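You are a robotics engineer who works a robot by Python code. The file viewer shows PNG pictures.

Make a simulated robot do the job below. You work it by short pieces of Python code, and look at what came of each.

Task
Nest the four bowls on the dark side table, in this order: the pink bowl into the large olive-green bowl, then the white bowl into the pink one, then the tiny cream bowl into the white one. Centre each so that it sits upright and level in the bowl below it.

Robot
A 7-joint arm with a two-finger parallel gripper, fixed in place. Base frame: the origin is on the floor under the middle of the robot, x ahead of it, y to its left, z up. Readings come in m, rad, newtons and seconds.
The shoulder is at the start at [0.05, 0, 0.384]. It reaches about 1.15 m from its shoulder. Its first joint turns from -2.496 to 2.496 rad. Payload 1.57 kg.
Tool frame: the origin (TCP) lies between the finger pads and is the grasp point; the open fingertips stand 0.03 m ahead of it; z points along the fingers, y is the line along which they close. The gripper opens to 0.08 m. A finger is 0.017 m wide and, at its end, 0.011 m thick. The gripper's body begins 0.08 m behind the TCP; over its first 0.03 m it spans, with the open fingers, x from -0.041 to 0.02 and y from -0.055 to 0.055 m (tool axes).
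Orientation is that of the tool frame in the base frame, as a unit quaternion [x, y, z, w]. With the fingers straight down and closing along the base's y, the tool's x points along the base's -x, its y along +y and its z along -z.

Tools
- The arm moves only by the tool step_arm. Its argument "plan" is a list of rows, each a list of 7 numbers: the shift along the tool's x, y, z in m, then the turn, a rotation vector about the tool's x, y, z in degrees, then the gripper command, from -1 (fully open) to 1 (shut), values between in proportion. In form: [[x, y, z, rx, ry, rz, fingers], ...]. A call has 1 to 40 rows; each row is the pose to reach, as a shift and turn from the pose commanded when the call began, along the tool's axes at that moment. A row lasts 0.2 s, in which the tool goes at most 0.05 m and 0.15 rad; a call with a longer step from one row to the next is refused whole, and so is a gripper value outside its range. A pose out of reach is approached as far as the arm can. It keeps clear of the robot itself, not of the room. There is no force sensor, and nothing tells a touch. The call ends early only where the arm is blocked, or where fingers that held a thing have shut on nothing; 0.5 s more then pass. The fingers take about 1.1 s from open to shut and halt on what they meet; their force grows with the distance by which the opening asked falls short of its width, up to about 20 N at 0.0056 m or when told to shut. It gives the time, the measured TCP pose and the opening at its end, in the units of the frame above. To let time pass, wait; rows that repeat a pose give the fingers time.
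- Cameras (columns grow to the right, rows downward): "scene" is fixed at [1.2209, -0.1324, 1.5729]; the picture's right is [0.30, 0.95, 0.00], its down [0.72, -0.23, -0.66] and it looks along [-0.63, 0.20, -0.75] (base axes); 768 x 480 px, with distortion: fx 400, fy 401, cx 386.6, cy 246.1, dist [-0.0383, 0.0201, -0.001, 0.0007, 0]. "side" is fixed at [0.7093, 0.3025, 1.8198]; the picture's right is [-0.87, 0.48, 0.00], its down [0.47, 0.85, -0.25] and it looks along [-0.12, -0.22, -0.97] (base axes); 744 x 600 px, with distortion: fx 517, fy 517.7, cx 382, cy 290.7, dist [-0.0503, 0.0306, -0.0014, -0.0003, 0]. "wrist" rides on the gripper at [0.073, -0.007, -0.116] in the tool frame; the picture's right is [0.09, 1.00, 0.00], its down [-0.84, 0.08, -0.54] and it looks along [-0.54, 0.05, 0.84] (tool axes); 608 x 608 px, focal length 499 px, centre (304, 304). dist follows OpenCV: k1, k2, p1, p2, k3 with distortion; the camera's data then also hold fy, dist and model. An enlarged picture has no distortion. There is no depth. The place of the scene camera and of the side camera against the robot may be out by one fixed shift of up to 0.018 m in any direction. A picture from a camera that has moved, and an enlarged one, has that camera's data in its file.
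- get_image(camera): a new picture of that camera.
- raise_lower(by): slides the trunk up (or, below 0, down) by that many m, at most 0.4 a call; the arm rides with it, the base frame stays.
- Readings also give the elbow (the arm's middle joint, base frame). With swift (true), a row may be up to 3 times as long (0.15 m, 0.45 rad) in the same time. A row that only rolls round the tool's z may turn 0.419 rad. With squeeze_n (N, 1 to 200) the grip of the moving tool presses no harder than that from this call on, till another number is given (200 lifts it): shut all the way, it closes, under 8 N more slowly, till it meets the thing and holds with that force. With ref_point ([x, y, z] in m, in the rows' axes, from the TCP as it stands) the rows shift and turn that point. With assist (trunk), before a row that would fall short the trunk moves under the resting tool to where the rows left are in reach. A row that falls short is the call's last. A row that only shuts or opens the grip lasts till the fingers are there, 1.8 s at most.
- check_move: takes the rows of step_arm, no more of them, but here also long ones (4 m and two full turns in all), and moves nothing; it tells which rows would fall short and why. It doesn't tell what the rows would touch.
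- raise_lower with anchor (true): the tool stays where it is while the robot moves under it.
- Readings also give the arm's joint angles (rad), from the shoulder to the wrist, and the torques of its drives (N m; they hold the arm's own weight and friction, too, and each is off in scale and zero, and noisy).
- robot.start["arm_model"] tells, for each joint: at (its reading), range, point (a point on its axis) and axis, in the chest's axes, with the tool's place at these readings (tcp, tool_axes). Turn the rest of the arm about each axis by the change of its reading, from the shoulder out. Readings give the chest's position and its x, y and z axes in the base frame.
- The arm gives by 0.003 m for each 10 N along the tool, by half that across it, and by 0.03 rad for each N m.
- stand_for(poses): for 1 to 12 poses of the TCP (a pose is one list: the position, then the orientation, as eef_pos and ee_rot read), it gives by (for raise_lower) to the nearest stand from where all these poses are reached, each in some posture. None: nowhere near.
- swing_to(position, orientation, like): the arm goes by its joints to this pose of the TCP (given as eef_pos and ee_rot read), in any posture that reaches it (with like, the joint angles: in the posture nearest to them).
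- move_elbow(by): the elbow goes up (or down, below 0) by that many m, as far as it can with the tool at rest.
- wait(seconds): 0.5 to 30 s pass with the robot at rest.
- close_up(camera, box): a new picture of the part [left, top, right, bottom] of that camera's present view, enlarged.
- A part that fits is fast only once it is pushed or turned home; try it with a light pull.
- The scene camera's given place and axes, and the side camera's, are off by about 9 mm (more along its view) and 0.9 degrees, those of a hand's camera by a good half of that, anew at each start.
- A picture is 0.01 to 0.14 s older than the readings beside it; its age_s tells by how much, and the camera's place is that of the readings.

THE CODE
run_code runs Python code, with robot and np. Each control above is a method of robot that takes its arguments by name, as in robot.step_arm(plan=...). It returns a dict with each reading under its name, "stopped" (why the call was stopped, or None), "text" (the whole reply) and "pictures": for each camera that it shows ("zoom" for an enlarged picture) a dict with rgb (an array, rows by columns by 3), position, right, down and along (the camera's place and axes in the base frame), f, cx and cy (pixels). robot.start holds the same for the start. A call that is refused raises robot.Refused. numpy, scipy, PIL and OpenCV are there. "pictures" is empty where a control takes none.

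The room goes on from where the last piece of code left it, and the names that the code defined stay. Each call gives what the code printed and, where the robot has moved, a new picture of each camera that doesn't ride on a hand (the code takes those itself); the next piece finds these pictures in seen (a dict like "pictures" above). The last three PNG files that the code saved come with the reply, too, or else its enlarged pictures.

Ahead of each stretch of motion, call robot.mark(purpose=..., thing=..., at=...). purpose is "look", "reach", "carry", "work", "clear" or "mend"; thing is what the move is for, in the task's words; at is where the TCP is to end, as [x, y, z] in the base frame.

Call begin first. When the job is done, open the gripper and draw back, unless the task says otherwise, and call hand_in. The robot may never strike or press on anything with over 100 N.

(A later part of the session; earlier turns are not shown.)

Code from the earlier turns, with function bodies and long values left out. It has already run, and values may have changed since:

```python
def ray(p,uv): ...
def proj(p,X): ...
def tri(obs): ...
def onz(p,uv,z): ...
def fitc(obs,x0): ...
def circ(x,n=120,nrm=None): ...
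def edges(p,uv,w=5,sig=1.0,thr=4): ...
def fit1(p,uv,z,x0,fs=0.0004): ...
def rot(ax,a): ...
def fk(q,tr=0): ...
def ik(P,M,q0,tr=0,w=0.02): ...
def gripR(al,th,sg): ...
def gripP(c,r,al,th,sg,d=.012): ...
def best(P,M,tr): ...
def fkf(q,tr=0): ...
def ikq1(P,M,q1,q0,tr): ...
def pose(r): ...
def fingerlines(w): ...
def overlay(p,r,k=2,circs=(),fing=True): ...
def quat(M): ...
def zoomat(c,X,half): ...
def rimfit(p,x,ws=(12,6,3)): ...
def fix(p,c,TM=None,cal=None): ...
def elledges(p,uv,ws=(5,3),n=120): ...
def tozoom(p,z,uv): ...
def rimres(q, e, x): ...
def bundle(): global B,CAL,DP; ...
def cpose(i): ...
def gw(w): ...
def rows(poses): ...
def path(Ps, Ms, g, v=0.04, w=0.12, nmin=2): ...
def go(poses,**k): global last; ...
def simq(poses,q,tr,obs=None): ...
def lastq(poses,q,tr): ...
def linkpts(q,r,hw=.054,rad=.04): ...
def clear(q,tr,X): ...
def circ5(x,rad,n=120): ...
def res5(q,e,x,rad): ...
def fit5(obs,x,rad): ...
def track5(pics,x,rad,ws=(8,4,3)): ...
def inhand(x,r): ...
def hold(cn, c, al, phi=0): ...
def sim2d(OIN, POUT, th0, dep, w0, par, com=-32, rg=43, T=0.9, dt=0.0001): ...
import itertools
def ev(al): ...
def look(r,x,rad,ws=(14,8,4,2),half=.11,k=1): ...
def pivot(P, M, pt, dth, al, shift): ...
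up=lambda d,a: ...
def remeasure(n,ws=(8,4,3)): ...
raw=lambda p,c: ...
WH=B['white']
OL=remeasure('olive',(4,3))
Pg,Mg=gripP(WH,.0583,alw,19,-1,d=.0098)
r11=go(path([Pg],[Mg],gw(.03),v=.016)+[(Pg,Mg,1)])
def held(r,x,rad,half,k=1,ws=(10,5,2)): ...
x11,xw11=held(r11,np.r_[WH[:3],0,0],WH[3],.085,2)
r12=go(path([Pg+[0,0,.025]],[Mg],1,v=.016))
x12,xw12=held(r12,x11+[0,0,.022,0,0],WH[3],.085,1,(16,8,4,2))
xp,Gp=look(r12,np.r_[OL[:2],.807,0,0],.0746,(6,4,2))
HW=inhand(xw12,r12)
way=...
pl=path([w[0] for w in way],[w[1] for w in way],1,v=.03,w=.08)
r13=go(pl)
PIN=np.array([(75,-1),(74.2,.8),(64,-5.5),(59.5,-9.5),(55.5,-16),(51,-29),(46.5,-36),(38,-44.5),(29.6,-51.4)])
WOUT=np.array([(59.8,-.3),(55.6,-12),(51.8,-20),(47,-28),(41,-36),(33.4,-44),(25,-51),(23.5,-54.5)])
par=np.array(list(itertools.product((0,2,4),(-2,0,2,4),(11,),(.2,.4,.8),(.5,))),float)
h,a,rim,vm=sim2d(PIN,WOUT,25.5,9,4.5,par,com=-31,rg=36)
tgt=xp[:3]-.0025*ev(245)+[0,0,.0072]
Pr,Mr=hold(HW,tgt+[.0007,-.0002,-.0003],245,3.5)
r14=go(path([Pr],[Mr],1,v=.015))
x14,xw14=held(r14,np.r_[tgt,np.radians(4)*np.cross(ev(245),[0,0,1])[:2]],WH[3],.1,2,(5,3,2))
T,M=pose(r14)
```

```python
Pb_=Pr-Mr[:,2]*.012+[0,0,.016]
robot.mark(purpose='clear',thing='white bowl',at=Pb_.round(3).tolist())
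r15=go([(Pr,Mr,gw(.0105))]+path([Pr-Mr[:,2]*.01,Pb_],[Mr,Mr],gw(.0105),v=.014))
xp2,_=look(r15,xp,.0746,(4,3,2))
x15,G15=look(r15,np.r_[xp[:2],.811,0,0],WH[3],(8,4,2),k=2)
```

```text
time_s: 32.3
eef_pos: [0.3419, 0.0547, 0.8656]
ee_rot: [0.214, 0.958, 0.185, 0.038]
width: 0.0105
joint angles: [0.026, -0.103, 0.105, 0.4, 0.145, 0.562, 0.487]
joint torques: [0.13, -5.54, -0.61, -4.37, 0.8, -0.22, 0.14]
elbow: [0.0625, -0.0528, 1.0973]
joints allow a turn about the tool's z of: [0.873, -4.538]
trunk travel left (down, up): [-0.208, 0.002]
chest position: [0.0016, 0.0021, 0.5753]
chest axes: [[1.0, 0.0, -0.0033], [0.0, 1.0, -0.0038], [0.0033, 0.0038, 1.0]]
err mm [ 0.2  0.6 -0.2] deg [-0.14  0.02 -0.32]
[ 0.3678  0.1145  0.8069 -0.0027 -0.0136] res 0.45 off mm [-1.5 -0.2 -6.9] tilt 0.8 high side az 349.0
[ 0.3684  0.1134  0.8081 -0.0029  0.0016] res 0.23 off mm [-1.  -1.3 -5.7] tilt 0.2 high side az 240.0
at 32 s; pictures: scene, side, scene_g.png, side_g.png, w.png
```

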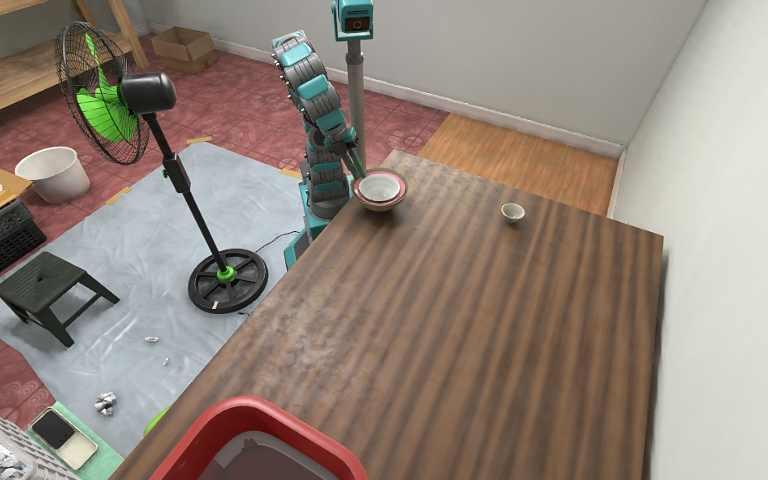

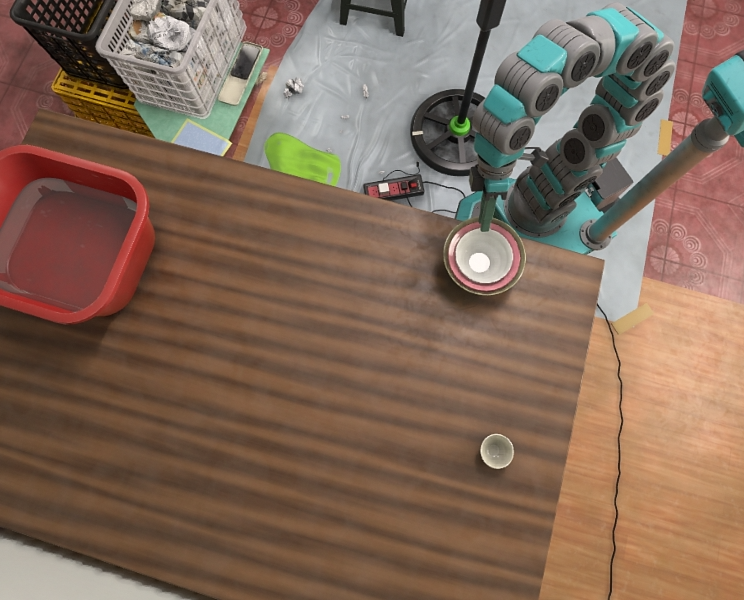

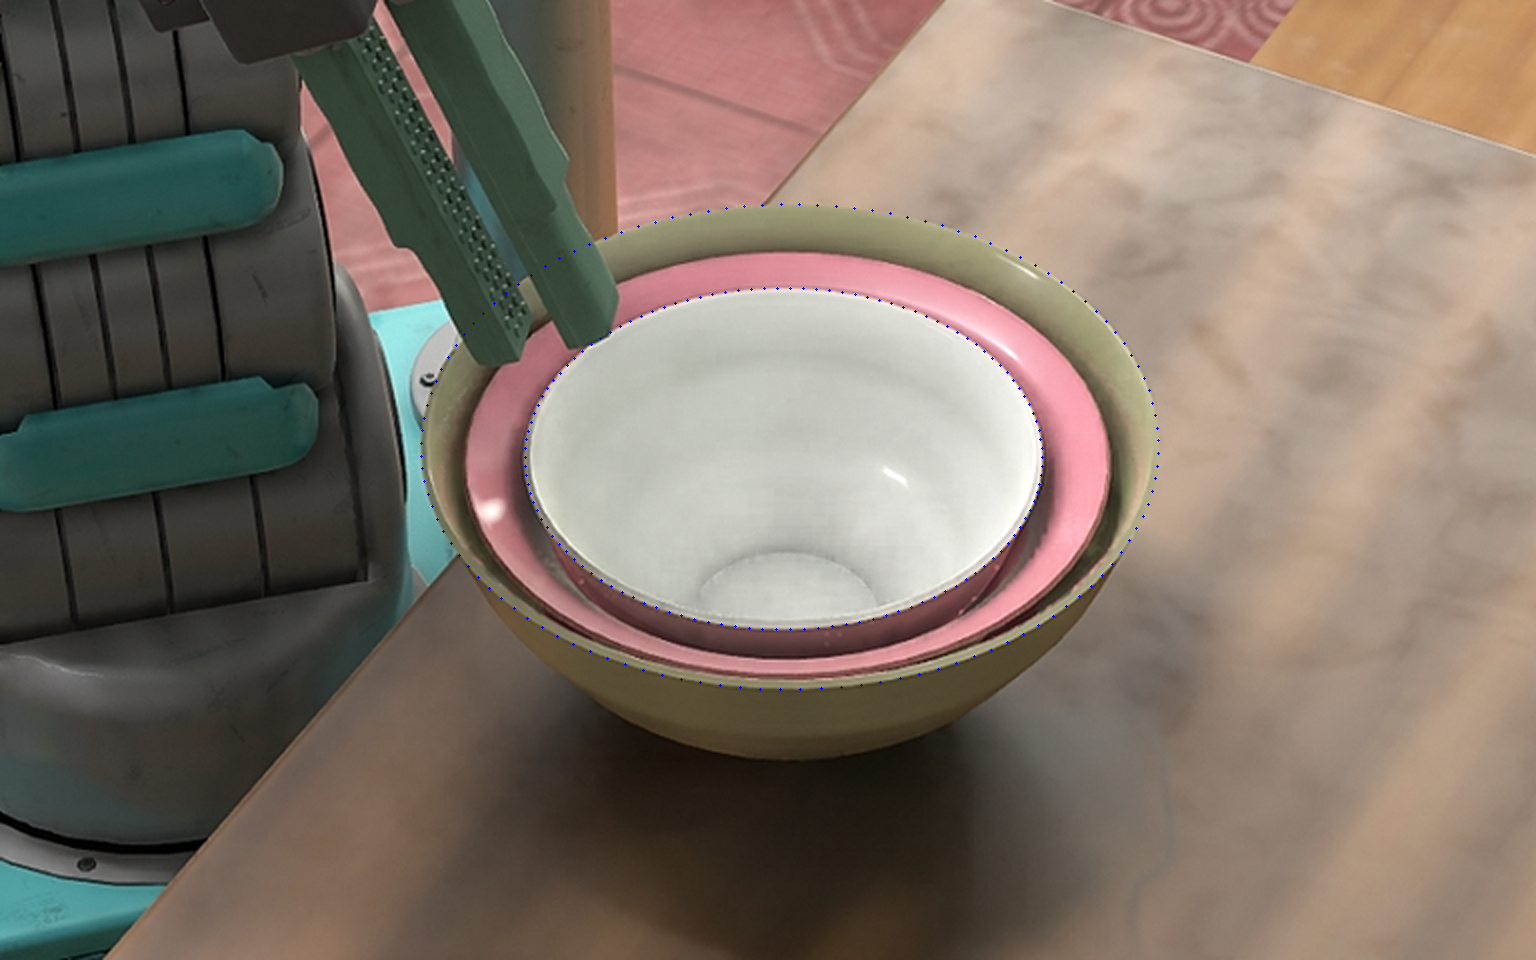

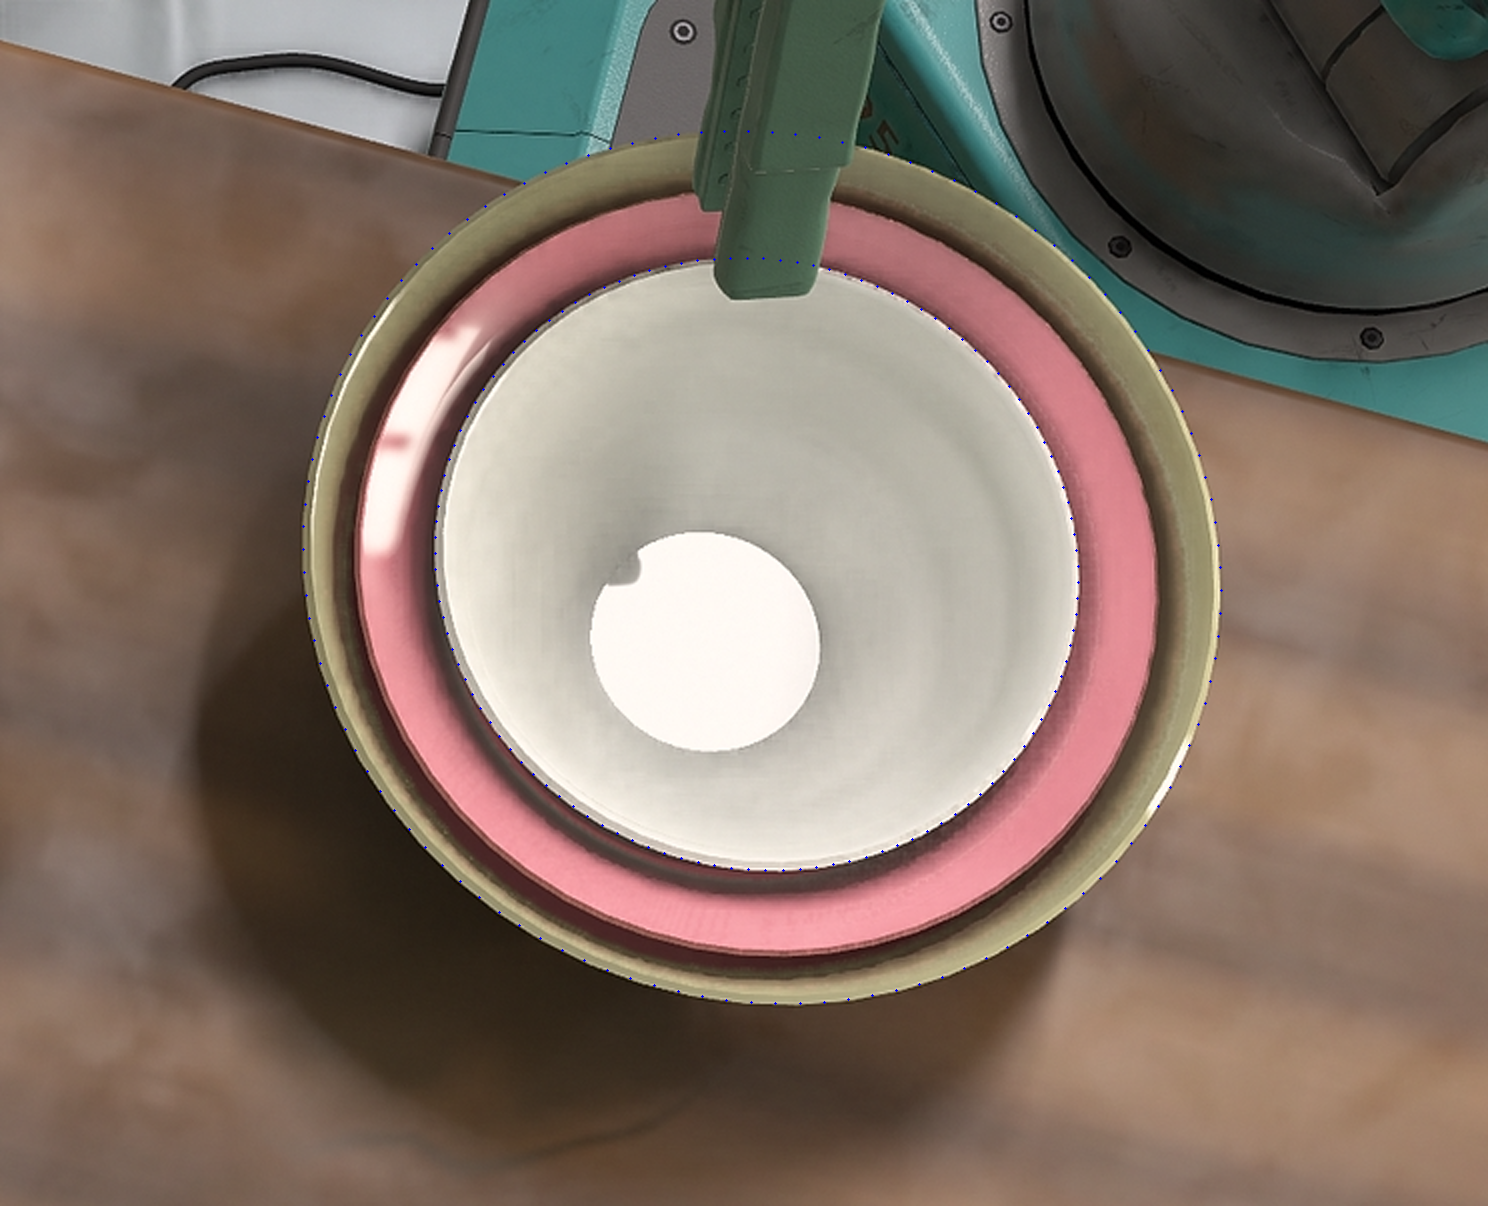

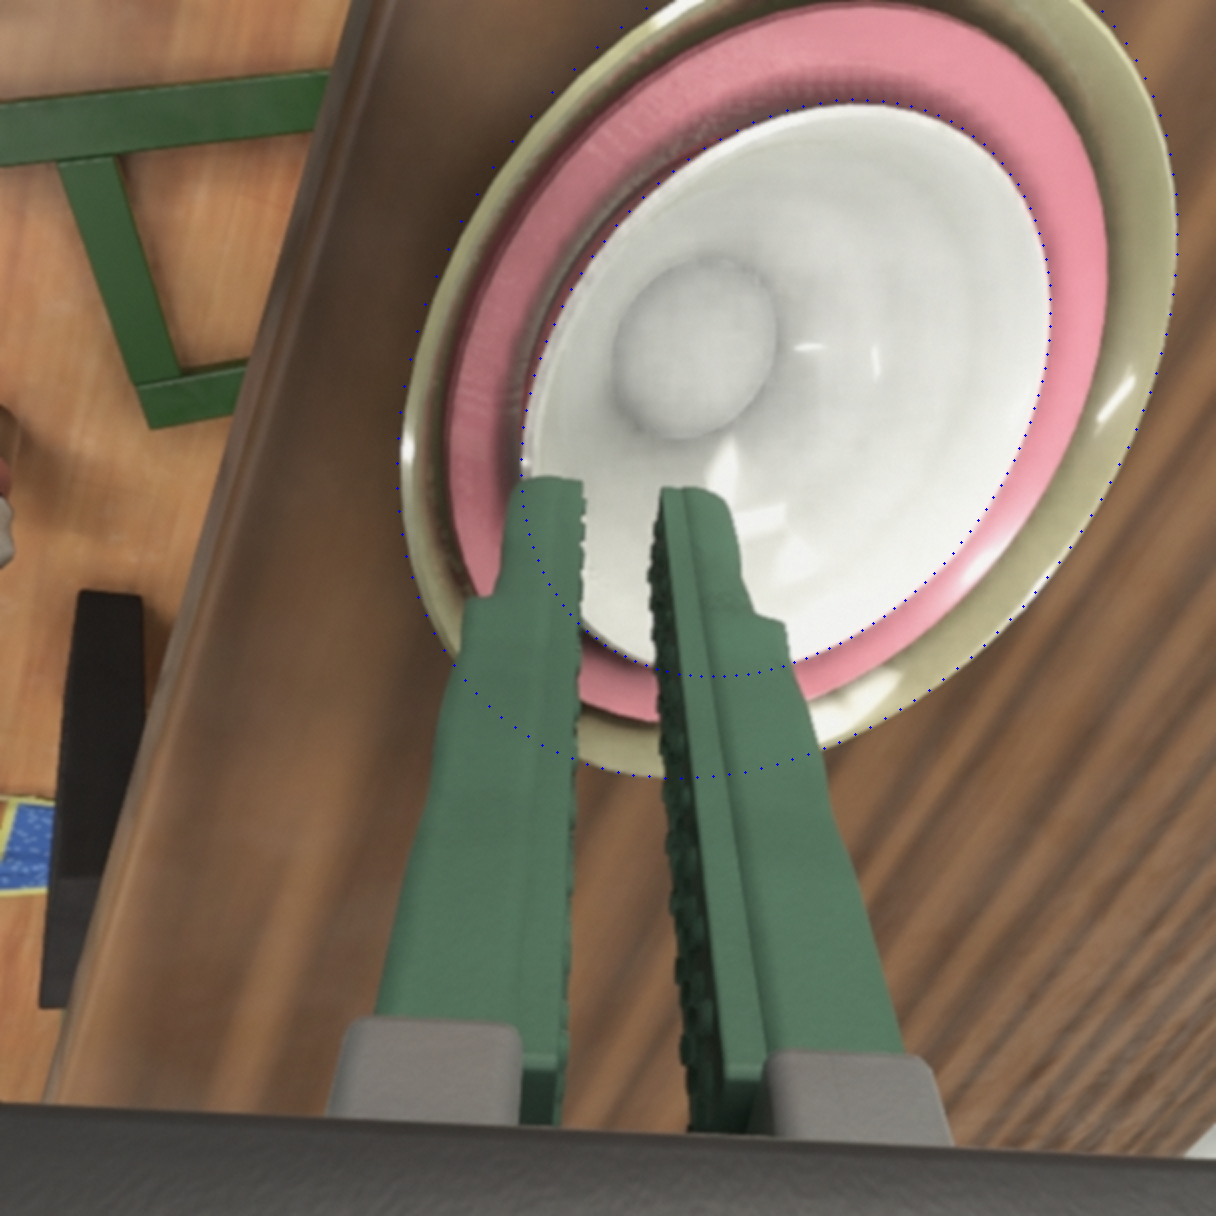

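```python
CR=remeasure('cream')
Mc=gripR(245,0,-1)[0];Pc=CR[:3]+[0,0,.03-.005]
pl=path([[.36,.10,.888],[.49,.355,.878],Pc+[0,0,.035]],[gripR(245,17,-1)[0],gripR(245,2,-1)[0],Mc],lambda u:gw(min(.08,.0105+.07*max(0,u-.12)*3)),v=.042)
simq(pl+[(Pc,Mc,0)],r15['joint angles'],.104)
print(robot.check_move(plan=rows(pl+[(Pc,Mc,0)]))['text'])
```

```text
cream scene [0.5451 0.4606 0.779  0.0324] 120
cream side [0.5451 0.4605 0.779  0.0324] 120
[0.347 0.069 0.875] 0.0 [-0.01 -0.09  0.07  0.38  0.19  0.58  0.52] 0.196 0.16
[0.361 0.101 0.888] 0.0 [-0.06 -0.07  0.01  0.35  0.25  0.6   0.58] 0.204 0.157
[0.378 0.139 0.888] 0.0 [-0.11 -0.04 -0.04  0.32  0.32  0.61  0.64] 0.206 0.154
[0.396 0.176 0.887] 0.0 [-0.14 -0.01 -0.09  0.29  0.37  0.62  0.71] 0.201 0.148
[0.414 0.212 0.886] 0.0 [-0.16  0.02 -0.12  0.25  0.41  0.64  0.79] 0.184 0.139
[0.434 0.248 0.885] 0.0 [-0.17  0.06 -0.14  0.2   0.44  0.66  0.89] 0.16 0.127
[0.453 0.285 0.883] 0.02 [-0.56  0.12 -0.01  0.16  0.08  0.68  1.04] 0.123 0.11
[0.472 0.321 0.881] 0.14 [-0.63  0.15  0.    0.14  0.04  0.68  1.09] 0.1 0.096
[0.491 0.357 0.878] 0.271 [-0.67  0.18 -0.    0.11  0.02  0.68  1.12] 0.079 0.08
[0.51  0.393 0.869] 0.353 [-0.7   0.21 -0.    0.08  0.01  0.68  1.15] 0.057 0.063
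[0.528 0.427 0.855] 0.422 [-0.73  0.24 -0.    0.05  0.01  0.68  1.17] 0.036 0.044
[0.539 0.449 0.844] 0.471 [-0.74  0.26 -0.    0.03  0.    0.68  1.18] 0.024 0.03
[0.545 0.461 0.839] 0.498 [-0.75  0.27 -0.    0.02  0.    0.68  1.19] 0.02 0.024
[0.545 0.461 0.804] 0.369 [-0.75  0.28  0.    0.02 -0.    0.68  1.19] 0.016 0.016
would fall short: row 8, 9, 10, 11, 12, 13, 14 (row 8: joint 6 at its end (1 is at the shoulder); short by 0.037 m and 0.035 rad; no clear posture reaches the last pose from here; it does with the tool turned by [0.244, -0.105, 0.0] rad about the base axes; with assist the robot looks for a place from which the rows are in reach)
at 32 s; pictures: scene, side, 154_zoom.png, 155_zoom.png
```

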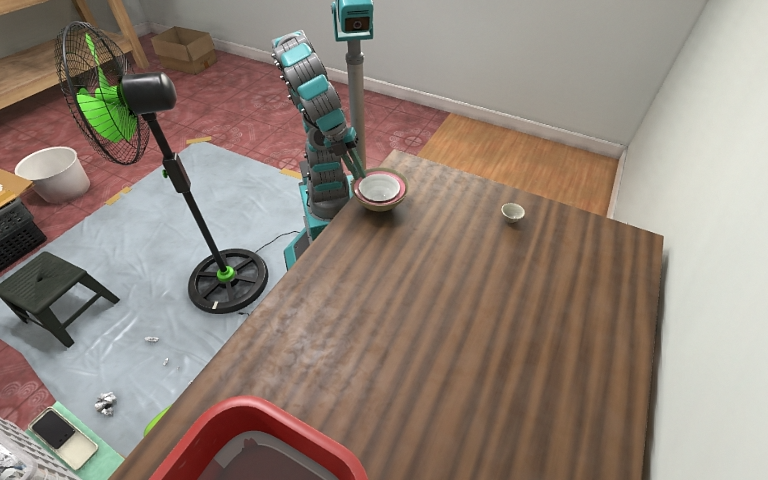

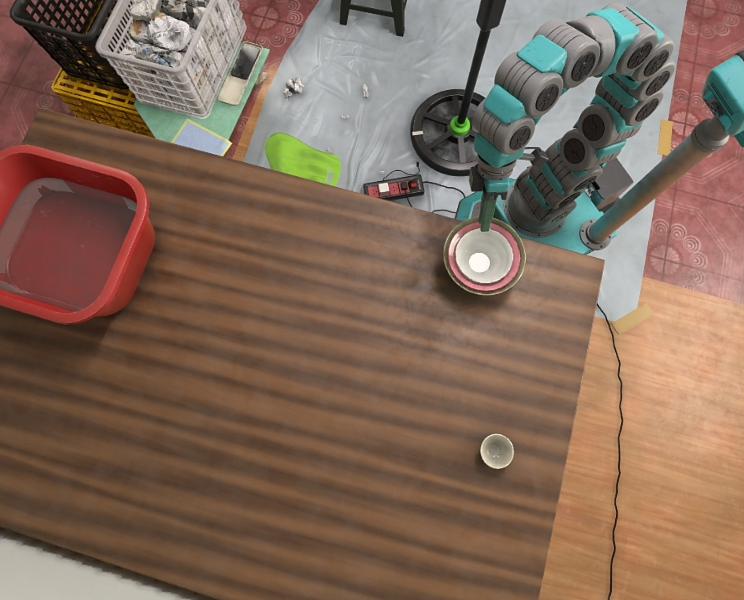

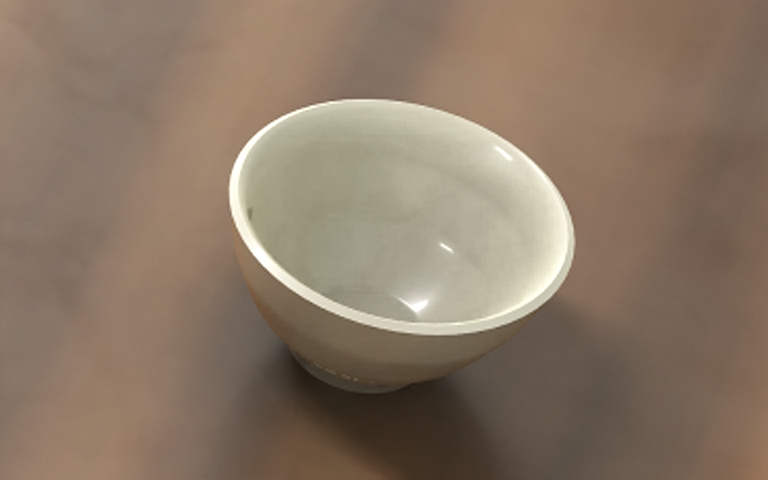

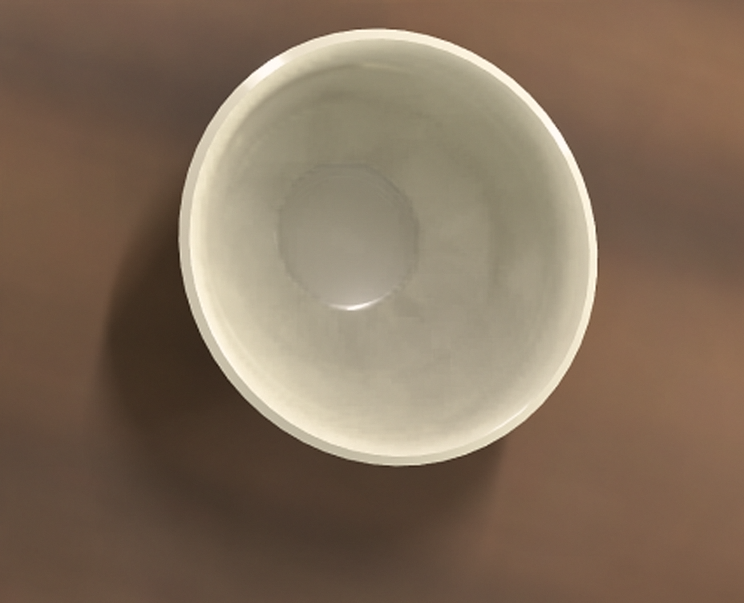

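```python
WIN=np.array([(60,-1),(55.7,1),(50.8,-12),(46.9,-20),(41.9,-28),(35.3,-36),(27.3,-44),(22,-49)])
COUT=np.array([(32.5,-.3),(29.4,-8),(25.7,-16),(20.3,-24),(14.5,-29),(13.5,-33)])
par=np.array(list(itertools.product((0,2,4,6),(0,4,8),(9.5,),(.2,.4,.8),(.7,))),float)
h,a,rim,vm=sim2d(WIN,COUT,27,6,5.3,par,com=-19,rg=20,dt=5e-5,T=.7)
for i in range(0,len(par),3): print(par[i,:3],'h',h[i].round(1),'tilt',a[i:i+3].round(1),'x',rim[i:i+3].real.round(1),'z',rim[i].imag.round(1),'v',vm[i+1].round())
Pg,Mg=gripP(CR,.0302,235,27,-1,d=.0065)
pl=path([[.36,.10,.885],[.46,.32,.872],Pg-Mg[:,2]*.032],[gripR(243,23,-1)[0],Mg,Mg],gw(.026),v=.042)
simq(pl+[(Pg,Mg,0)],r15['joint angles'],.104)
print(robot.check_move(plan=rows(pl+[(Pg,Mg,0)]))['text'])
```

```text
[0.  0.  9.5] h -15.4 tilt [-0. -0.  0.] x [ 0.1 -0.1 -0.1] z -16.0 v 96.0
[0.  4.  9.5] h -15.1 tilt [-0. -0.  0.] x [1.  1.6 1.7] z -16.0 v 70.0
[0.  8.  9.5] h -14.4 tilt [ 0. -0. -0.] x [3.3 4.  4.2] z -16.0 v 99.0
[2.  0.  9.5] h -16.0 tilt [ 0.  0. -0.] x [-2.3 -2.3 -2.2] z -16.0 v 71.0
[2.  4.  9.5] h -15.1 tilt [-0. -0.  0.] x [-1.  -0.4 -0.3] z -16.0 v 70.0
[2.  8.  9.5] h -14.4 tilt [ 0. -0. -0.] x [1.3 2.  2.2] z -16.0 v 99.0
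[4.  0.  9.5] h -16.0 tilt [ 0.  0. -0.] x [-4.3 -4.3 -4.2] z -16.0 v 71.0
[4.  4.  9.5] h -15.1 tilt [-0. -0.  0.] x [-3.  -2.4 -2.3] z -16.0 v 70.0
[4.  8.  9.5] h -14.4 tilt [ 0. -0. -0.] x [-0.7  0.   0.2] z -16.0 v 99.0
[6.  0.  9.5] h -16.0 tilt [ 0.  0. -0.] x [-6.3 -6.3 -6.2] z -16.0 v 71.0
[6.  4.  9.5] h -15.1 tilt [-0. -0.  0.] x [-5.  -4.4 -4.3] z -16.0 v 70.0
[6.  8.  9.5] h -14.4 tilt [ 0. -0. -0.] x [-2.7 -2.  -1.8] z -16.0 v 99.0
[0.348 0.069 0.874] 0.0 [-0.   -0.1   0.08  0.39  0.19  0.57  0.52] 0.193 0.161
[0.36  0.101 0.885] 0.0 [-0.05 -0.09  0.04  0.37  0.26  0.56  0.59] 0.192 0.16
[0.376 0.138 0.885] 0.0 [-0.09 -0.07  0.    0.37  0.34  0.55  0.66] 0.186 0.159
[0.392 0.174 0.883] 0.0 [-0.14 -0.06 -0.04  0.36  0.4   0.53  0.72] 0.186 0.157
[0.408 0.211 0.882] 0.0 [-0.18 -0.04 -0.07  0.35  0.46  0.52  0.79] 0.192 0.155
[0.425 0.247 0.879] 0.0 [-0.21 -0.02 -0.1   0.34  0.51  0.51  0.86] 0.185 0.151
[0.442 0.283 0.876] 0.0 [-0.24 -0.   -0.13  0.32  0.55  0.5   0.93] 0.174 0.146
[0.459 0.319 0.872] 0.0 [-0.25  0.02 -0.16  0.3   0.58  0.49  1.01] 0.169 0.14
[0.477 0.353 0.863] 0.0 [-0.26  0.05 -0.18  0.27  0.6   0.49  1.07] 0.169 0.131
[0.495 0.385 0.847] 0.0 [-0.27  0.08 -0.2   0.25  0.61  0.48  1.12] 0.151 0.121
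[0.507 0.405 0.835] 0.0 [-0.27  0.1  -0.21  0.23  0.62  0.47  1.15] 0.138 0.113
[0.513 0.415 0.828] 0.0 [-0.27  0.11 -0.22  0.23  0.62  0.47  1.17] 0.131 0.109
[0.522 0.427 0.8  ] 0.0 [-0.29  0.12 -0.23  0.24  0.63  0.44  1.16] 0.125 0.105
every row is in reach
at 32 s; pictures: scene, side
```

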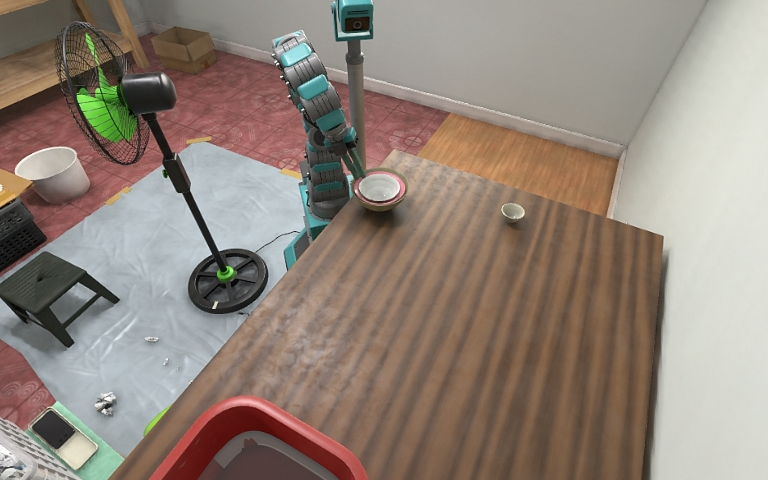

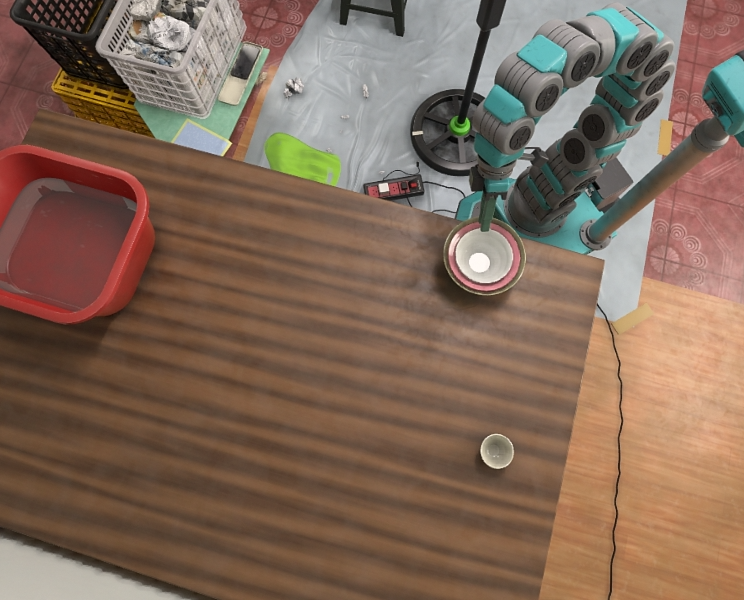

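```python
robot.mark(purpose='reach',thing='tiny cream bowl',at=Pg.round(3).tolist())
r16=go(pl)
x16,xw16=held(r16,np.r_[CR[:3],0,0],CR[3],.065,2,(8,4,2))
```

```text
time_s: 35.1
eef_pos: [0.5132, 0.4155, 0.8285]
ee_rot: [0.292, 0.928, 0.223, 0.068]
width: 0.0256
joint angles: [-0.264, 0.106, -0.22, 0.232, 0.632, 0.466, 1.15]
joint torques: [0.01, -12.98, 6.13, -6.55, 0.47, -0.12, 0.08]
elbow: [0.2371, 0.1874, 1.045]
joints allow a turn about the tool's z of: [1.745, -4.363]
trunk travel left (down, up): [-0.208, 0.002]
chest position: [0.0024, 0.0028, 0.5743]
chest axes: [[1.0, 0.0, -0.0043], [0.0, 1.0, -0.0049], [0.0043, 0.0049, 1.0]]
err mm [-0.1  0.3  0.1] deg [0.09 0.22 0.12]
fixed [ 0.5453  0.4605  0.7793 -0.0005  0.0004] 0.23 0.0 [[-0.0008  0.027   0.0689]
 [ 0.004   0.4538 -0.8911]]
wrist [ 0.5459  0.4625  0.7787  0.0028 -0.0005] 0.22 [[-0.0001  0.0284  0.0703]
 [ 0.0028  0.4509 -0.8926]]
at 35 s; pictures: scene, side, scene_g.png, side_g.png, w.png
```

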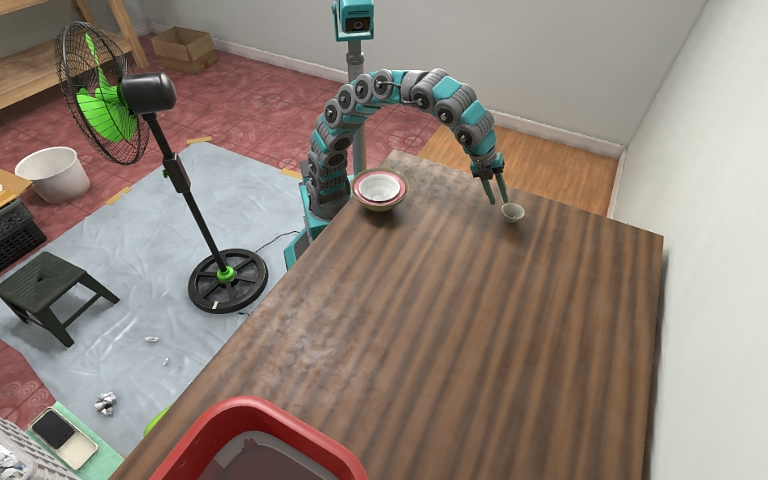

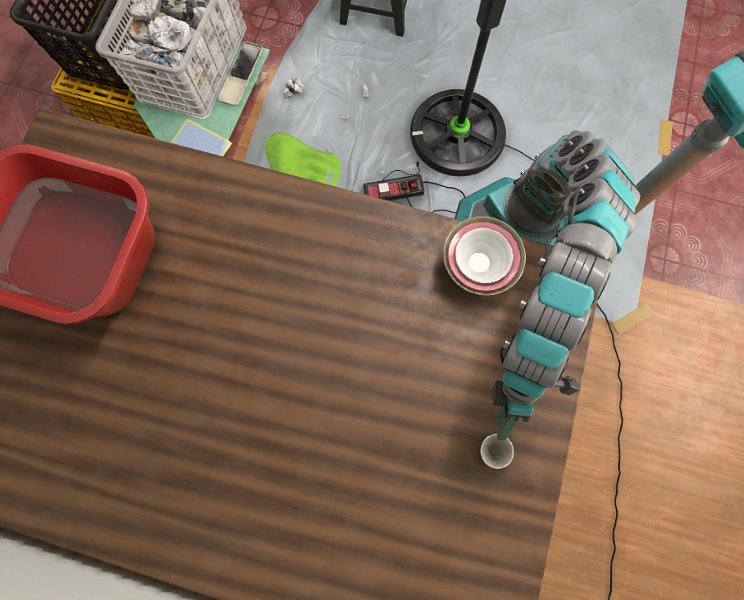

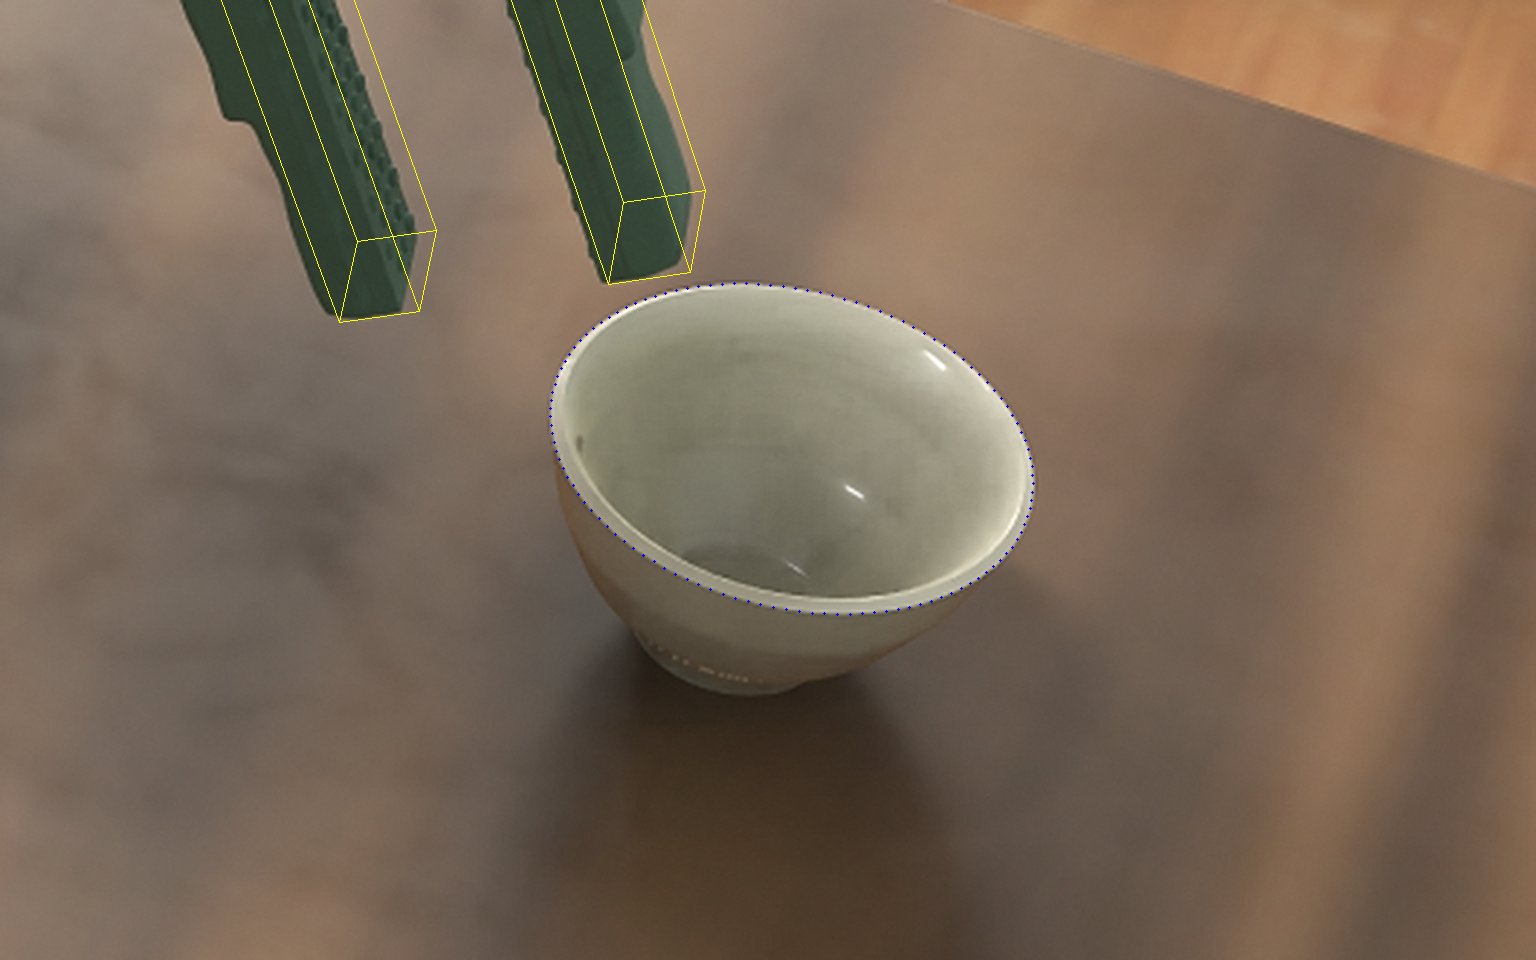

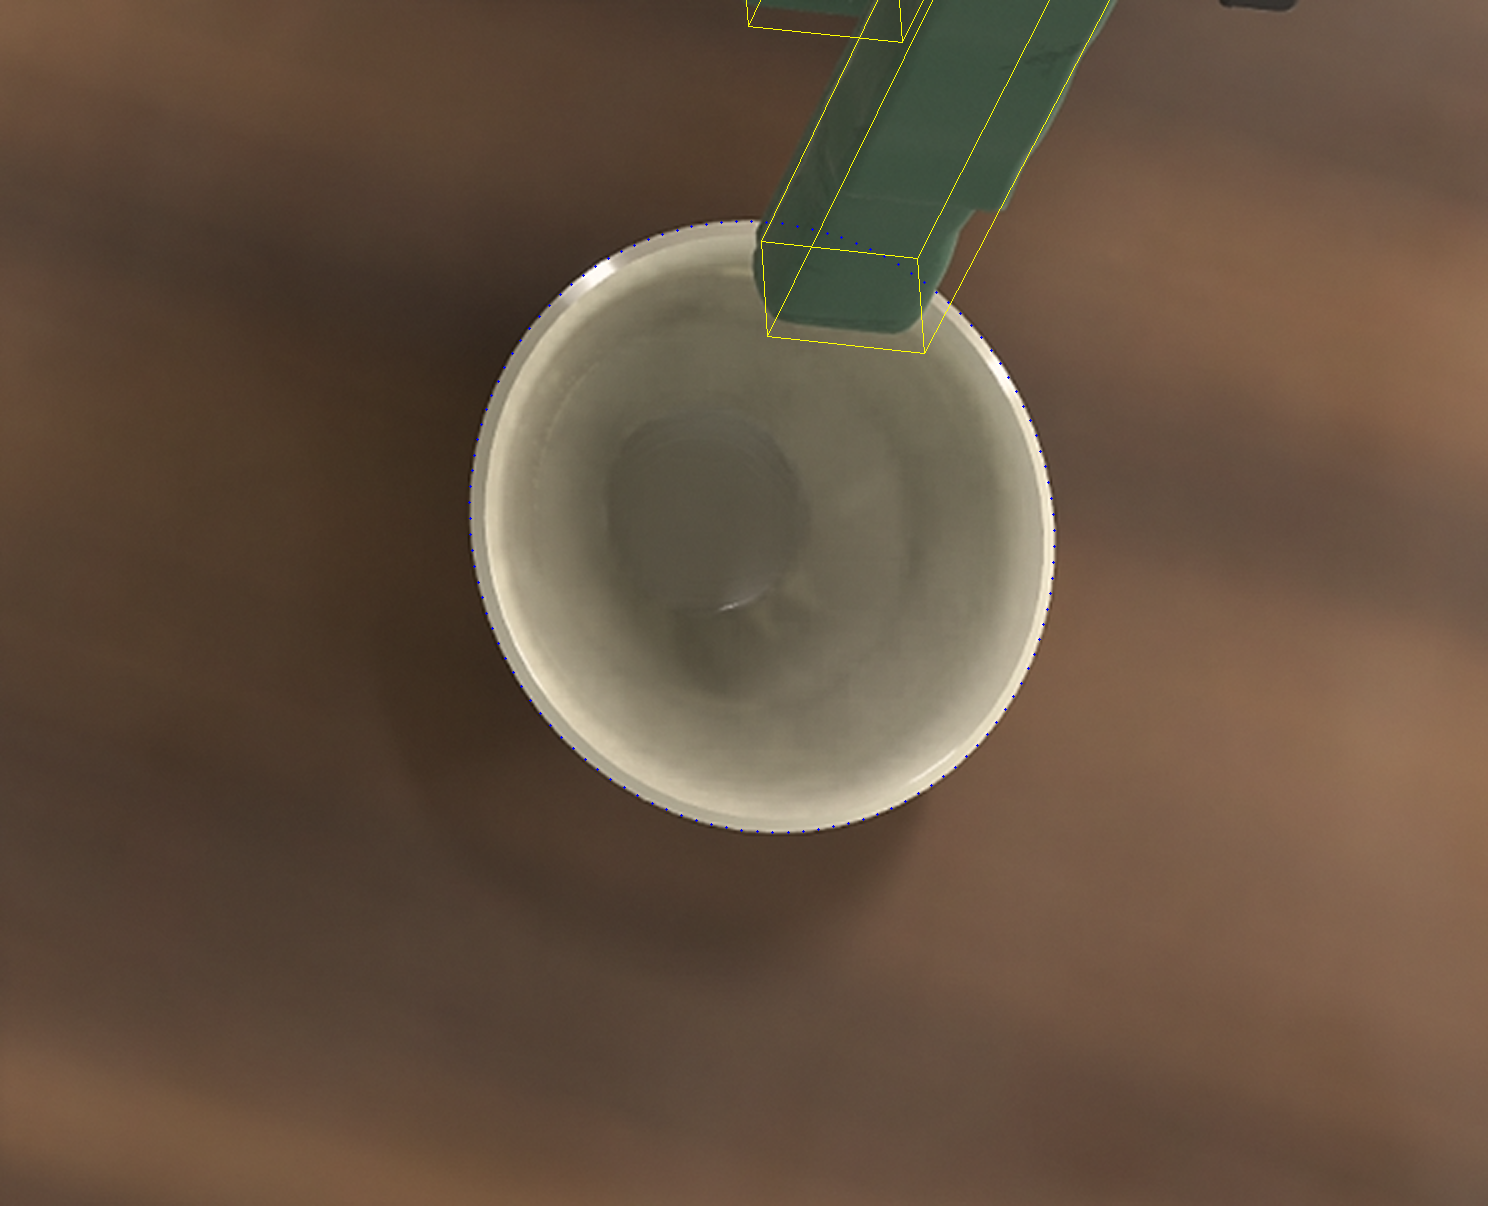

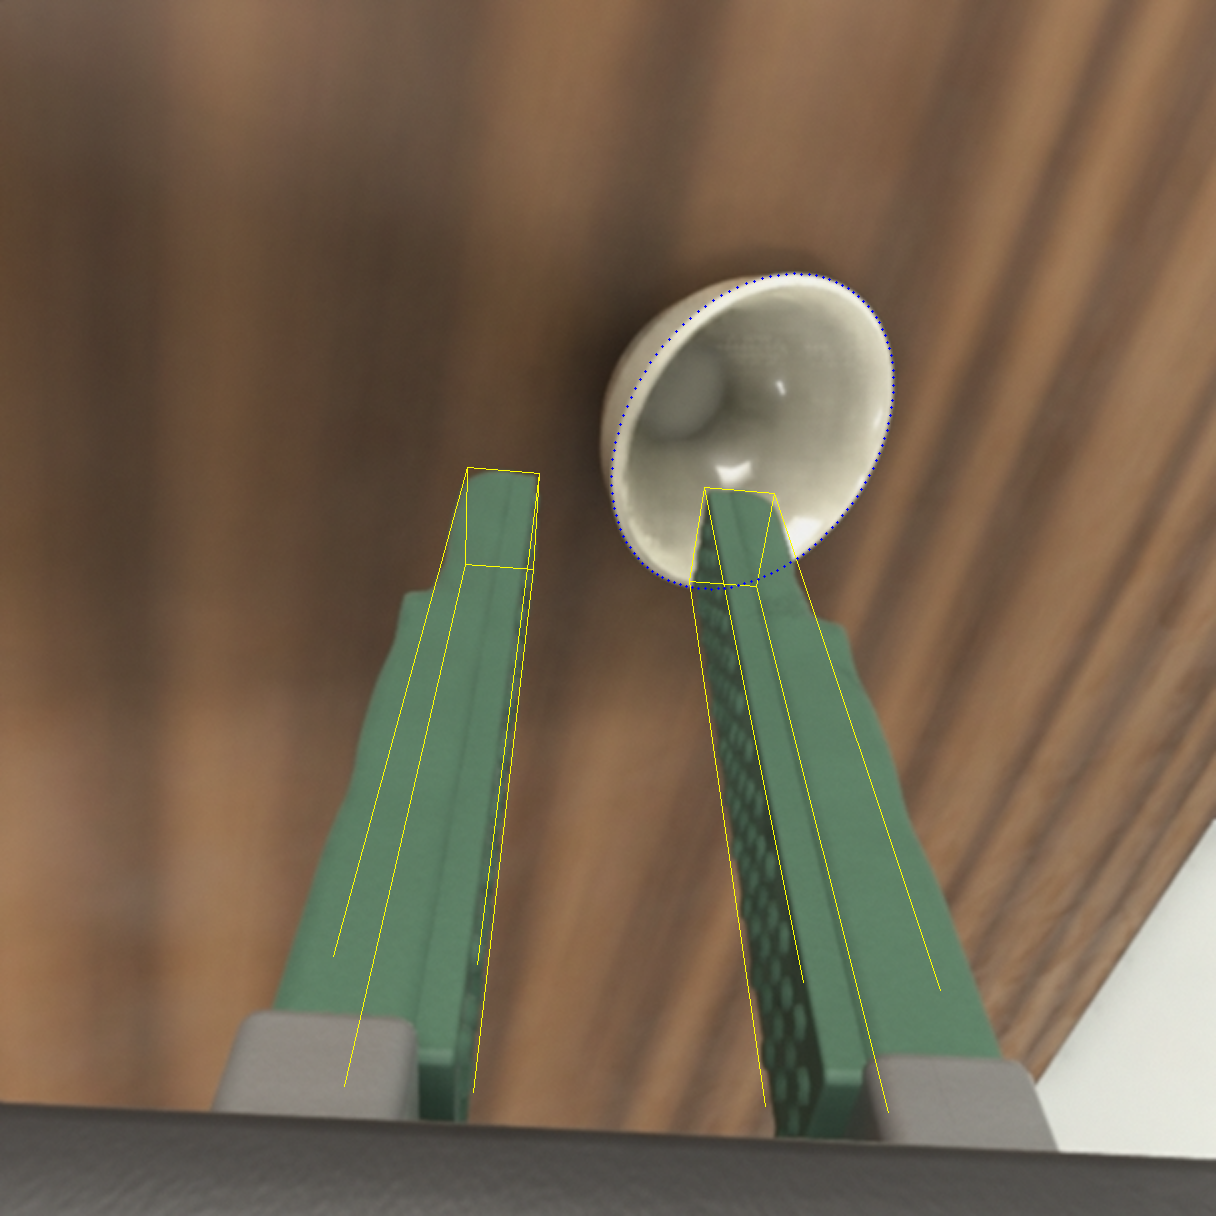

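```python
Pg,Mg=gripP(xw16[:3]-[0,.0004,0],.0298,235,27,-1,d=.0075)
robot.mark(purpose='reach',thing='tiny cream bowl',at=Pg.round(3).tolist())
r17=go(path([Pg],[Mg],gw(.026),v=.016)+[(Pg,Mg,1)])
x17,xw17=held(r17,np.r_[CR[:3],0,0],CR[3],.065,1,(14,8,4,2))
```

```text
time_s: 37.0
eef_pos: [0.5224, 0.4288, 0.7983]
ee_rot: [0.292, 0.928, 0.222, 0.067]
width: 0.0044
joint angles: [-0.281, 0.119, -0.234, 0.243, 0.641, 0.442, 1.147]
joint torques: [0.63, -14.78, 6.42, -5.62, 0.38, -0.63, 0.12]
elbow: [0.2522, 0.1972, 1.029]
joints allow a turn about the tool's z of: [1.745, -4.363]
trunk travel left (down, up): [-0.208, 0.002]
chest position: [0.0024, 0.0029, 0.5743]
chest axes: [[1.0, 0.0, -0.0044], [0.0, 1.0, -0.005], [0.0044, 0.005, 1.0]]
err mm [-0.5 -0.5 -0.4] deg [0.02 0.36 0.14]
fixed [ 0.5454  0.4604  0.7817  0.081  -0.0511] 0.24 5.5 [[-0.0009  0.0274  0.0325]
 [ 0.0009  0.3638 -0.9315]]
wrist [ 0.5458  0.4614  0.7805  0.0809 -0.0539] 0.24 [[-0.0006  0.0277  0.034 ]
 [ 0.0033  0.3624 -0.932 ]]
at 37 s; pictures: scene, side, scene_g.png, side_g.png, w.png
```

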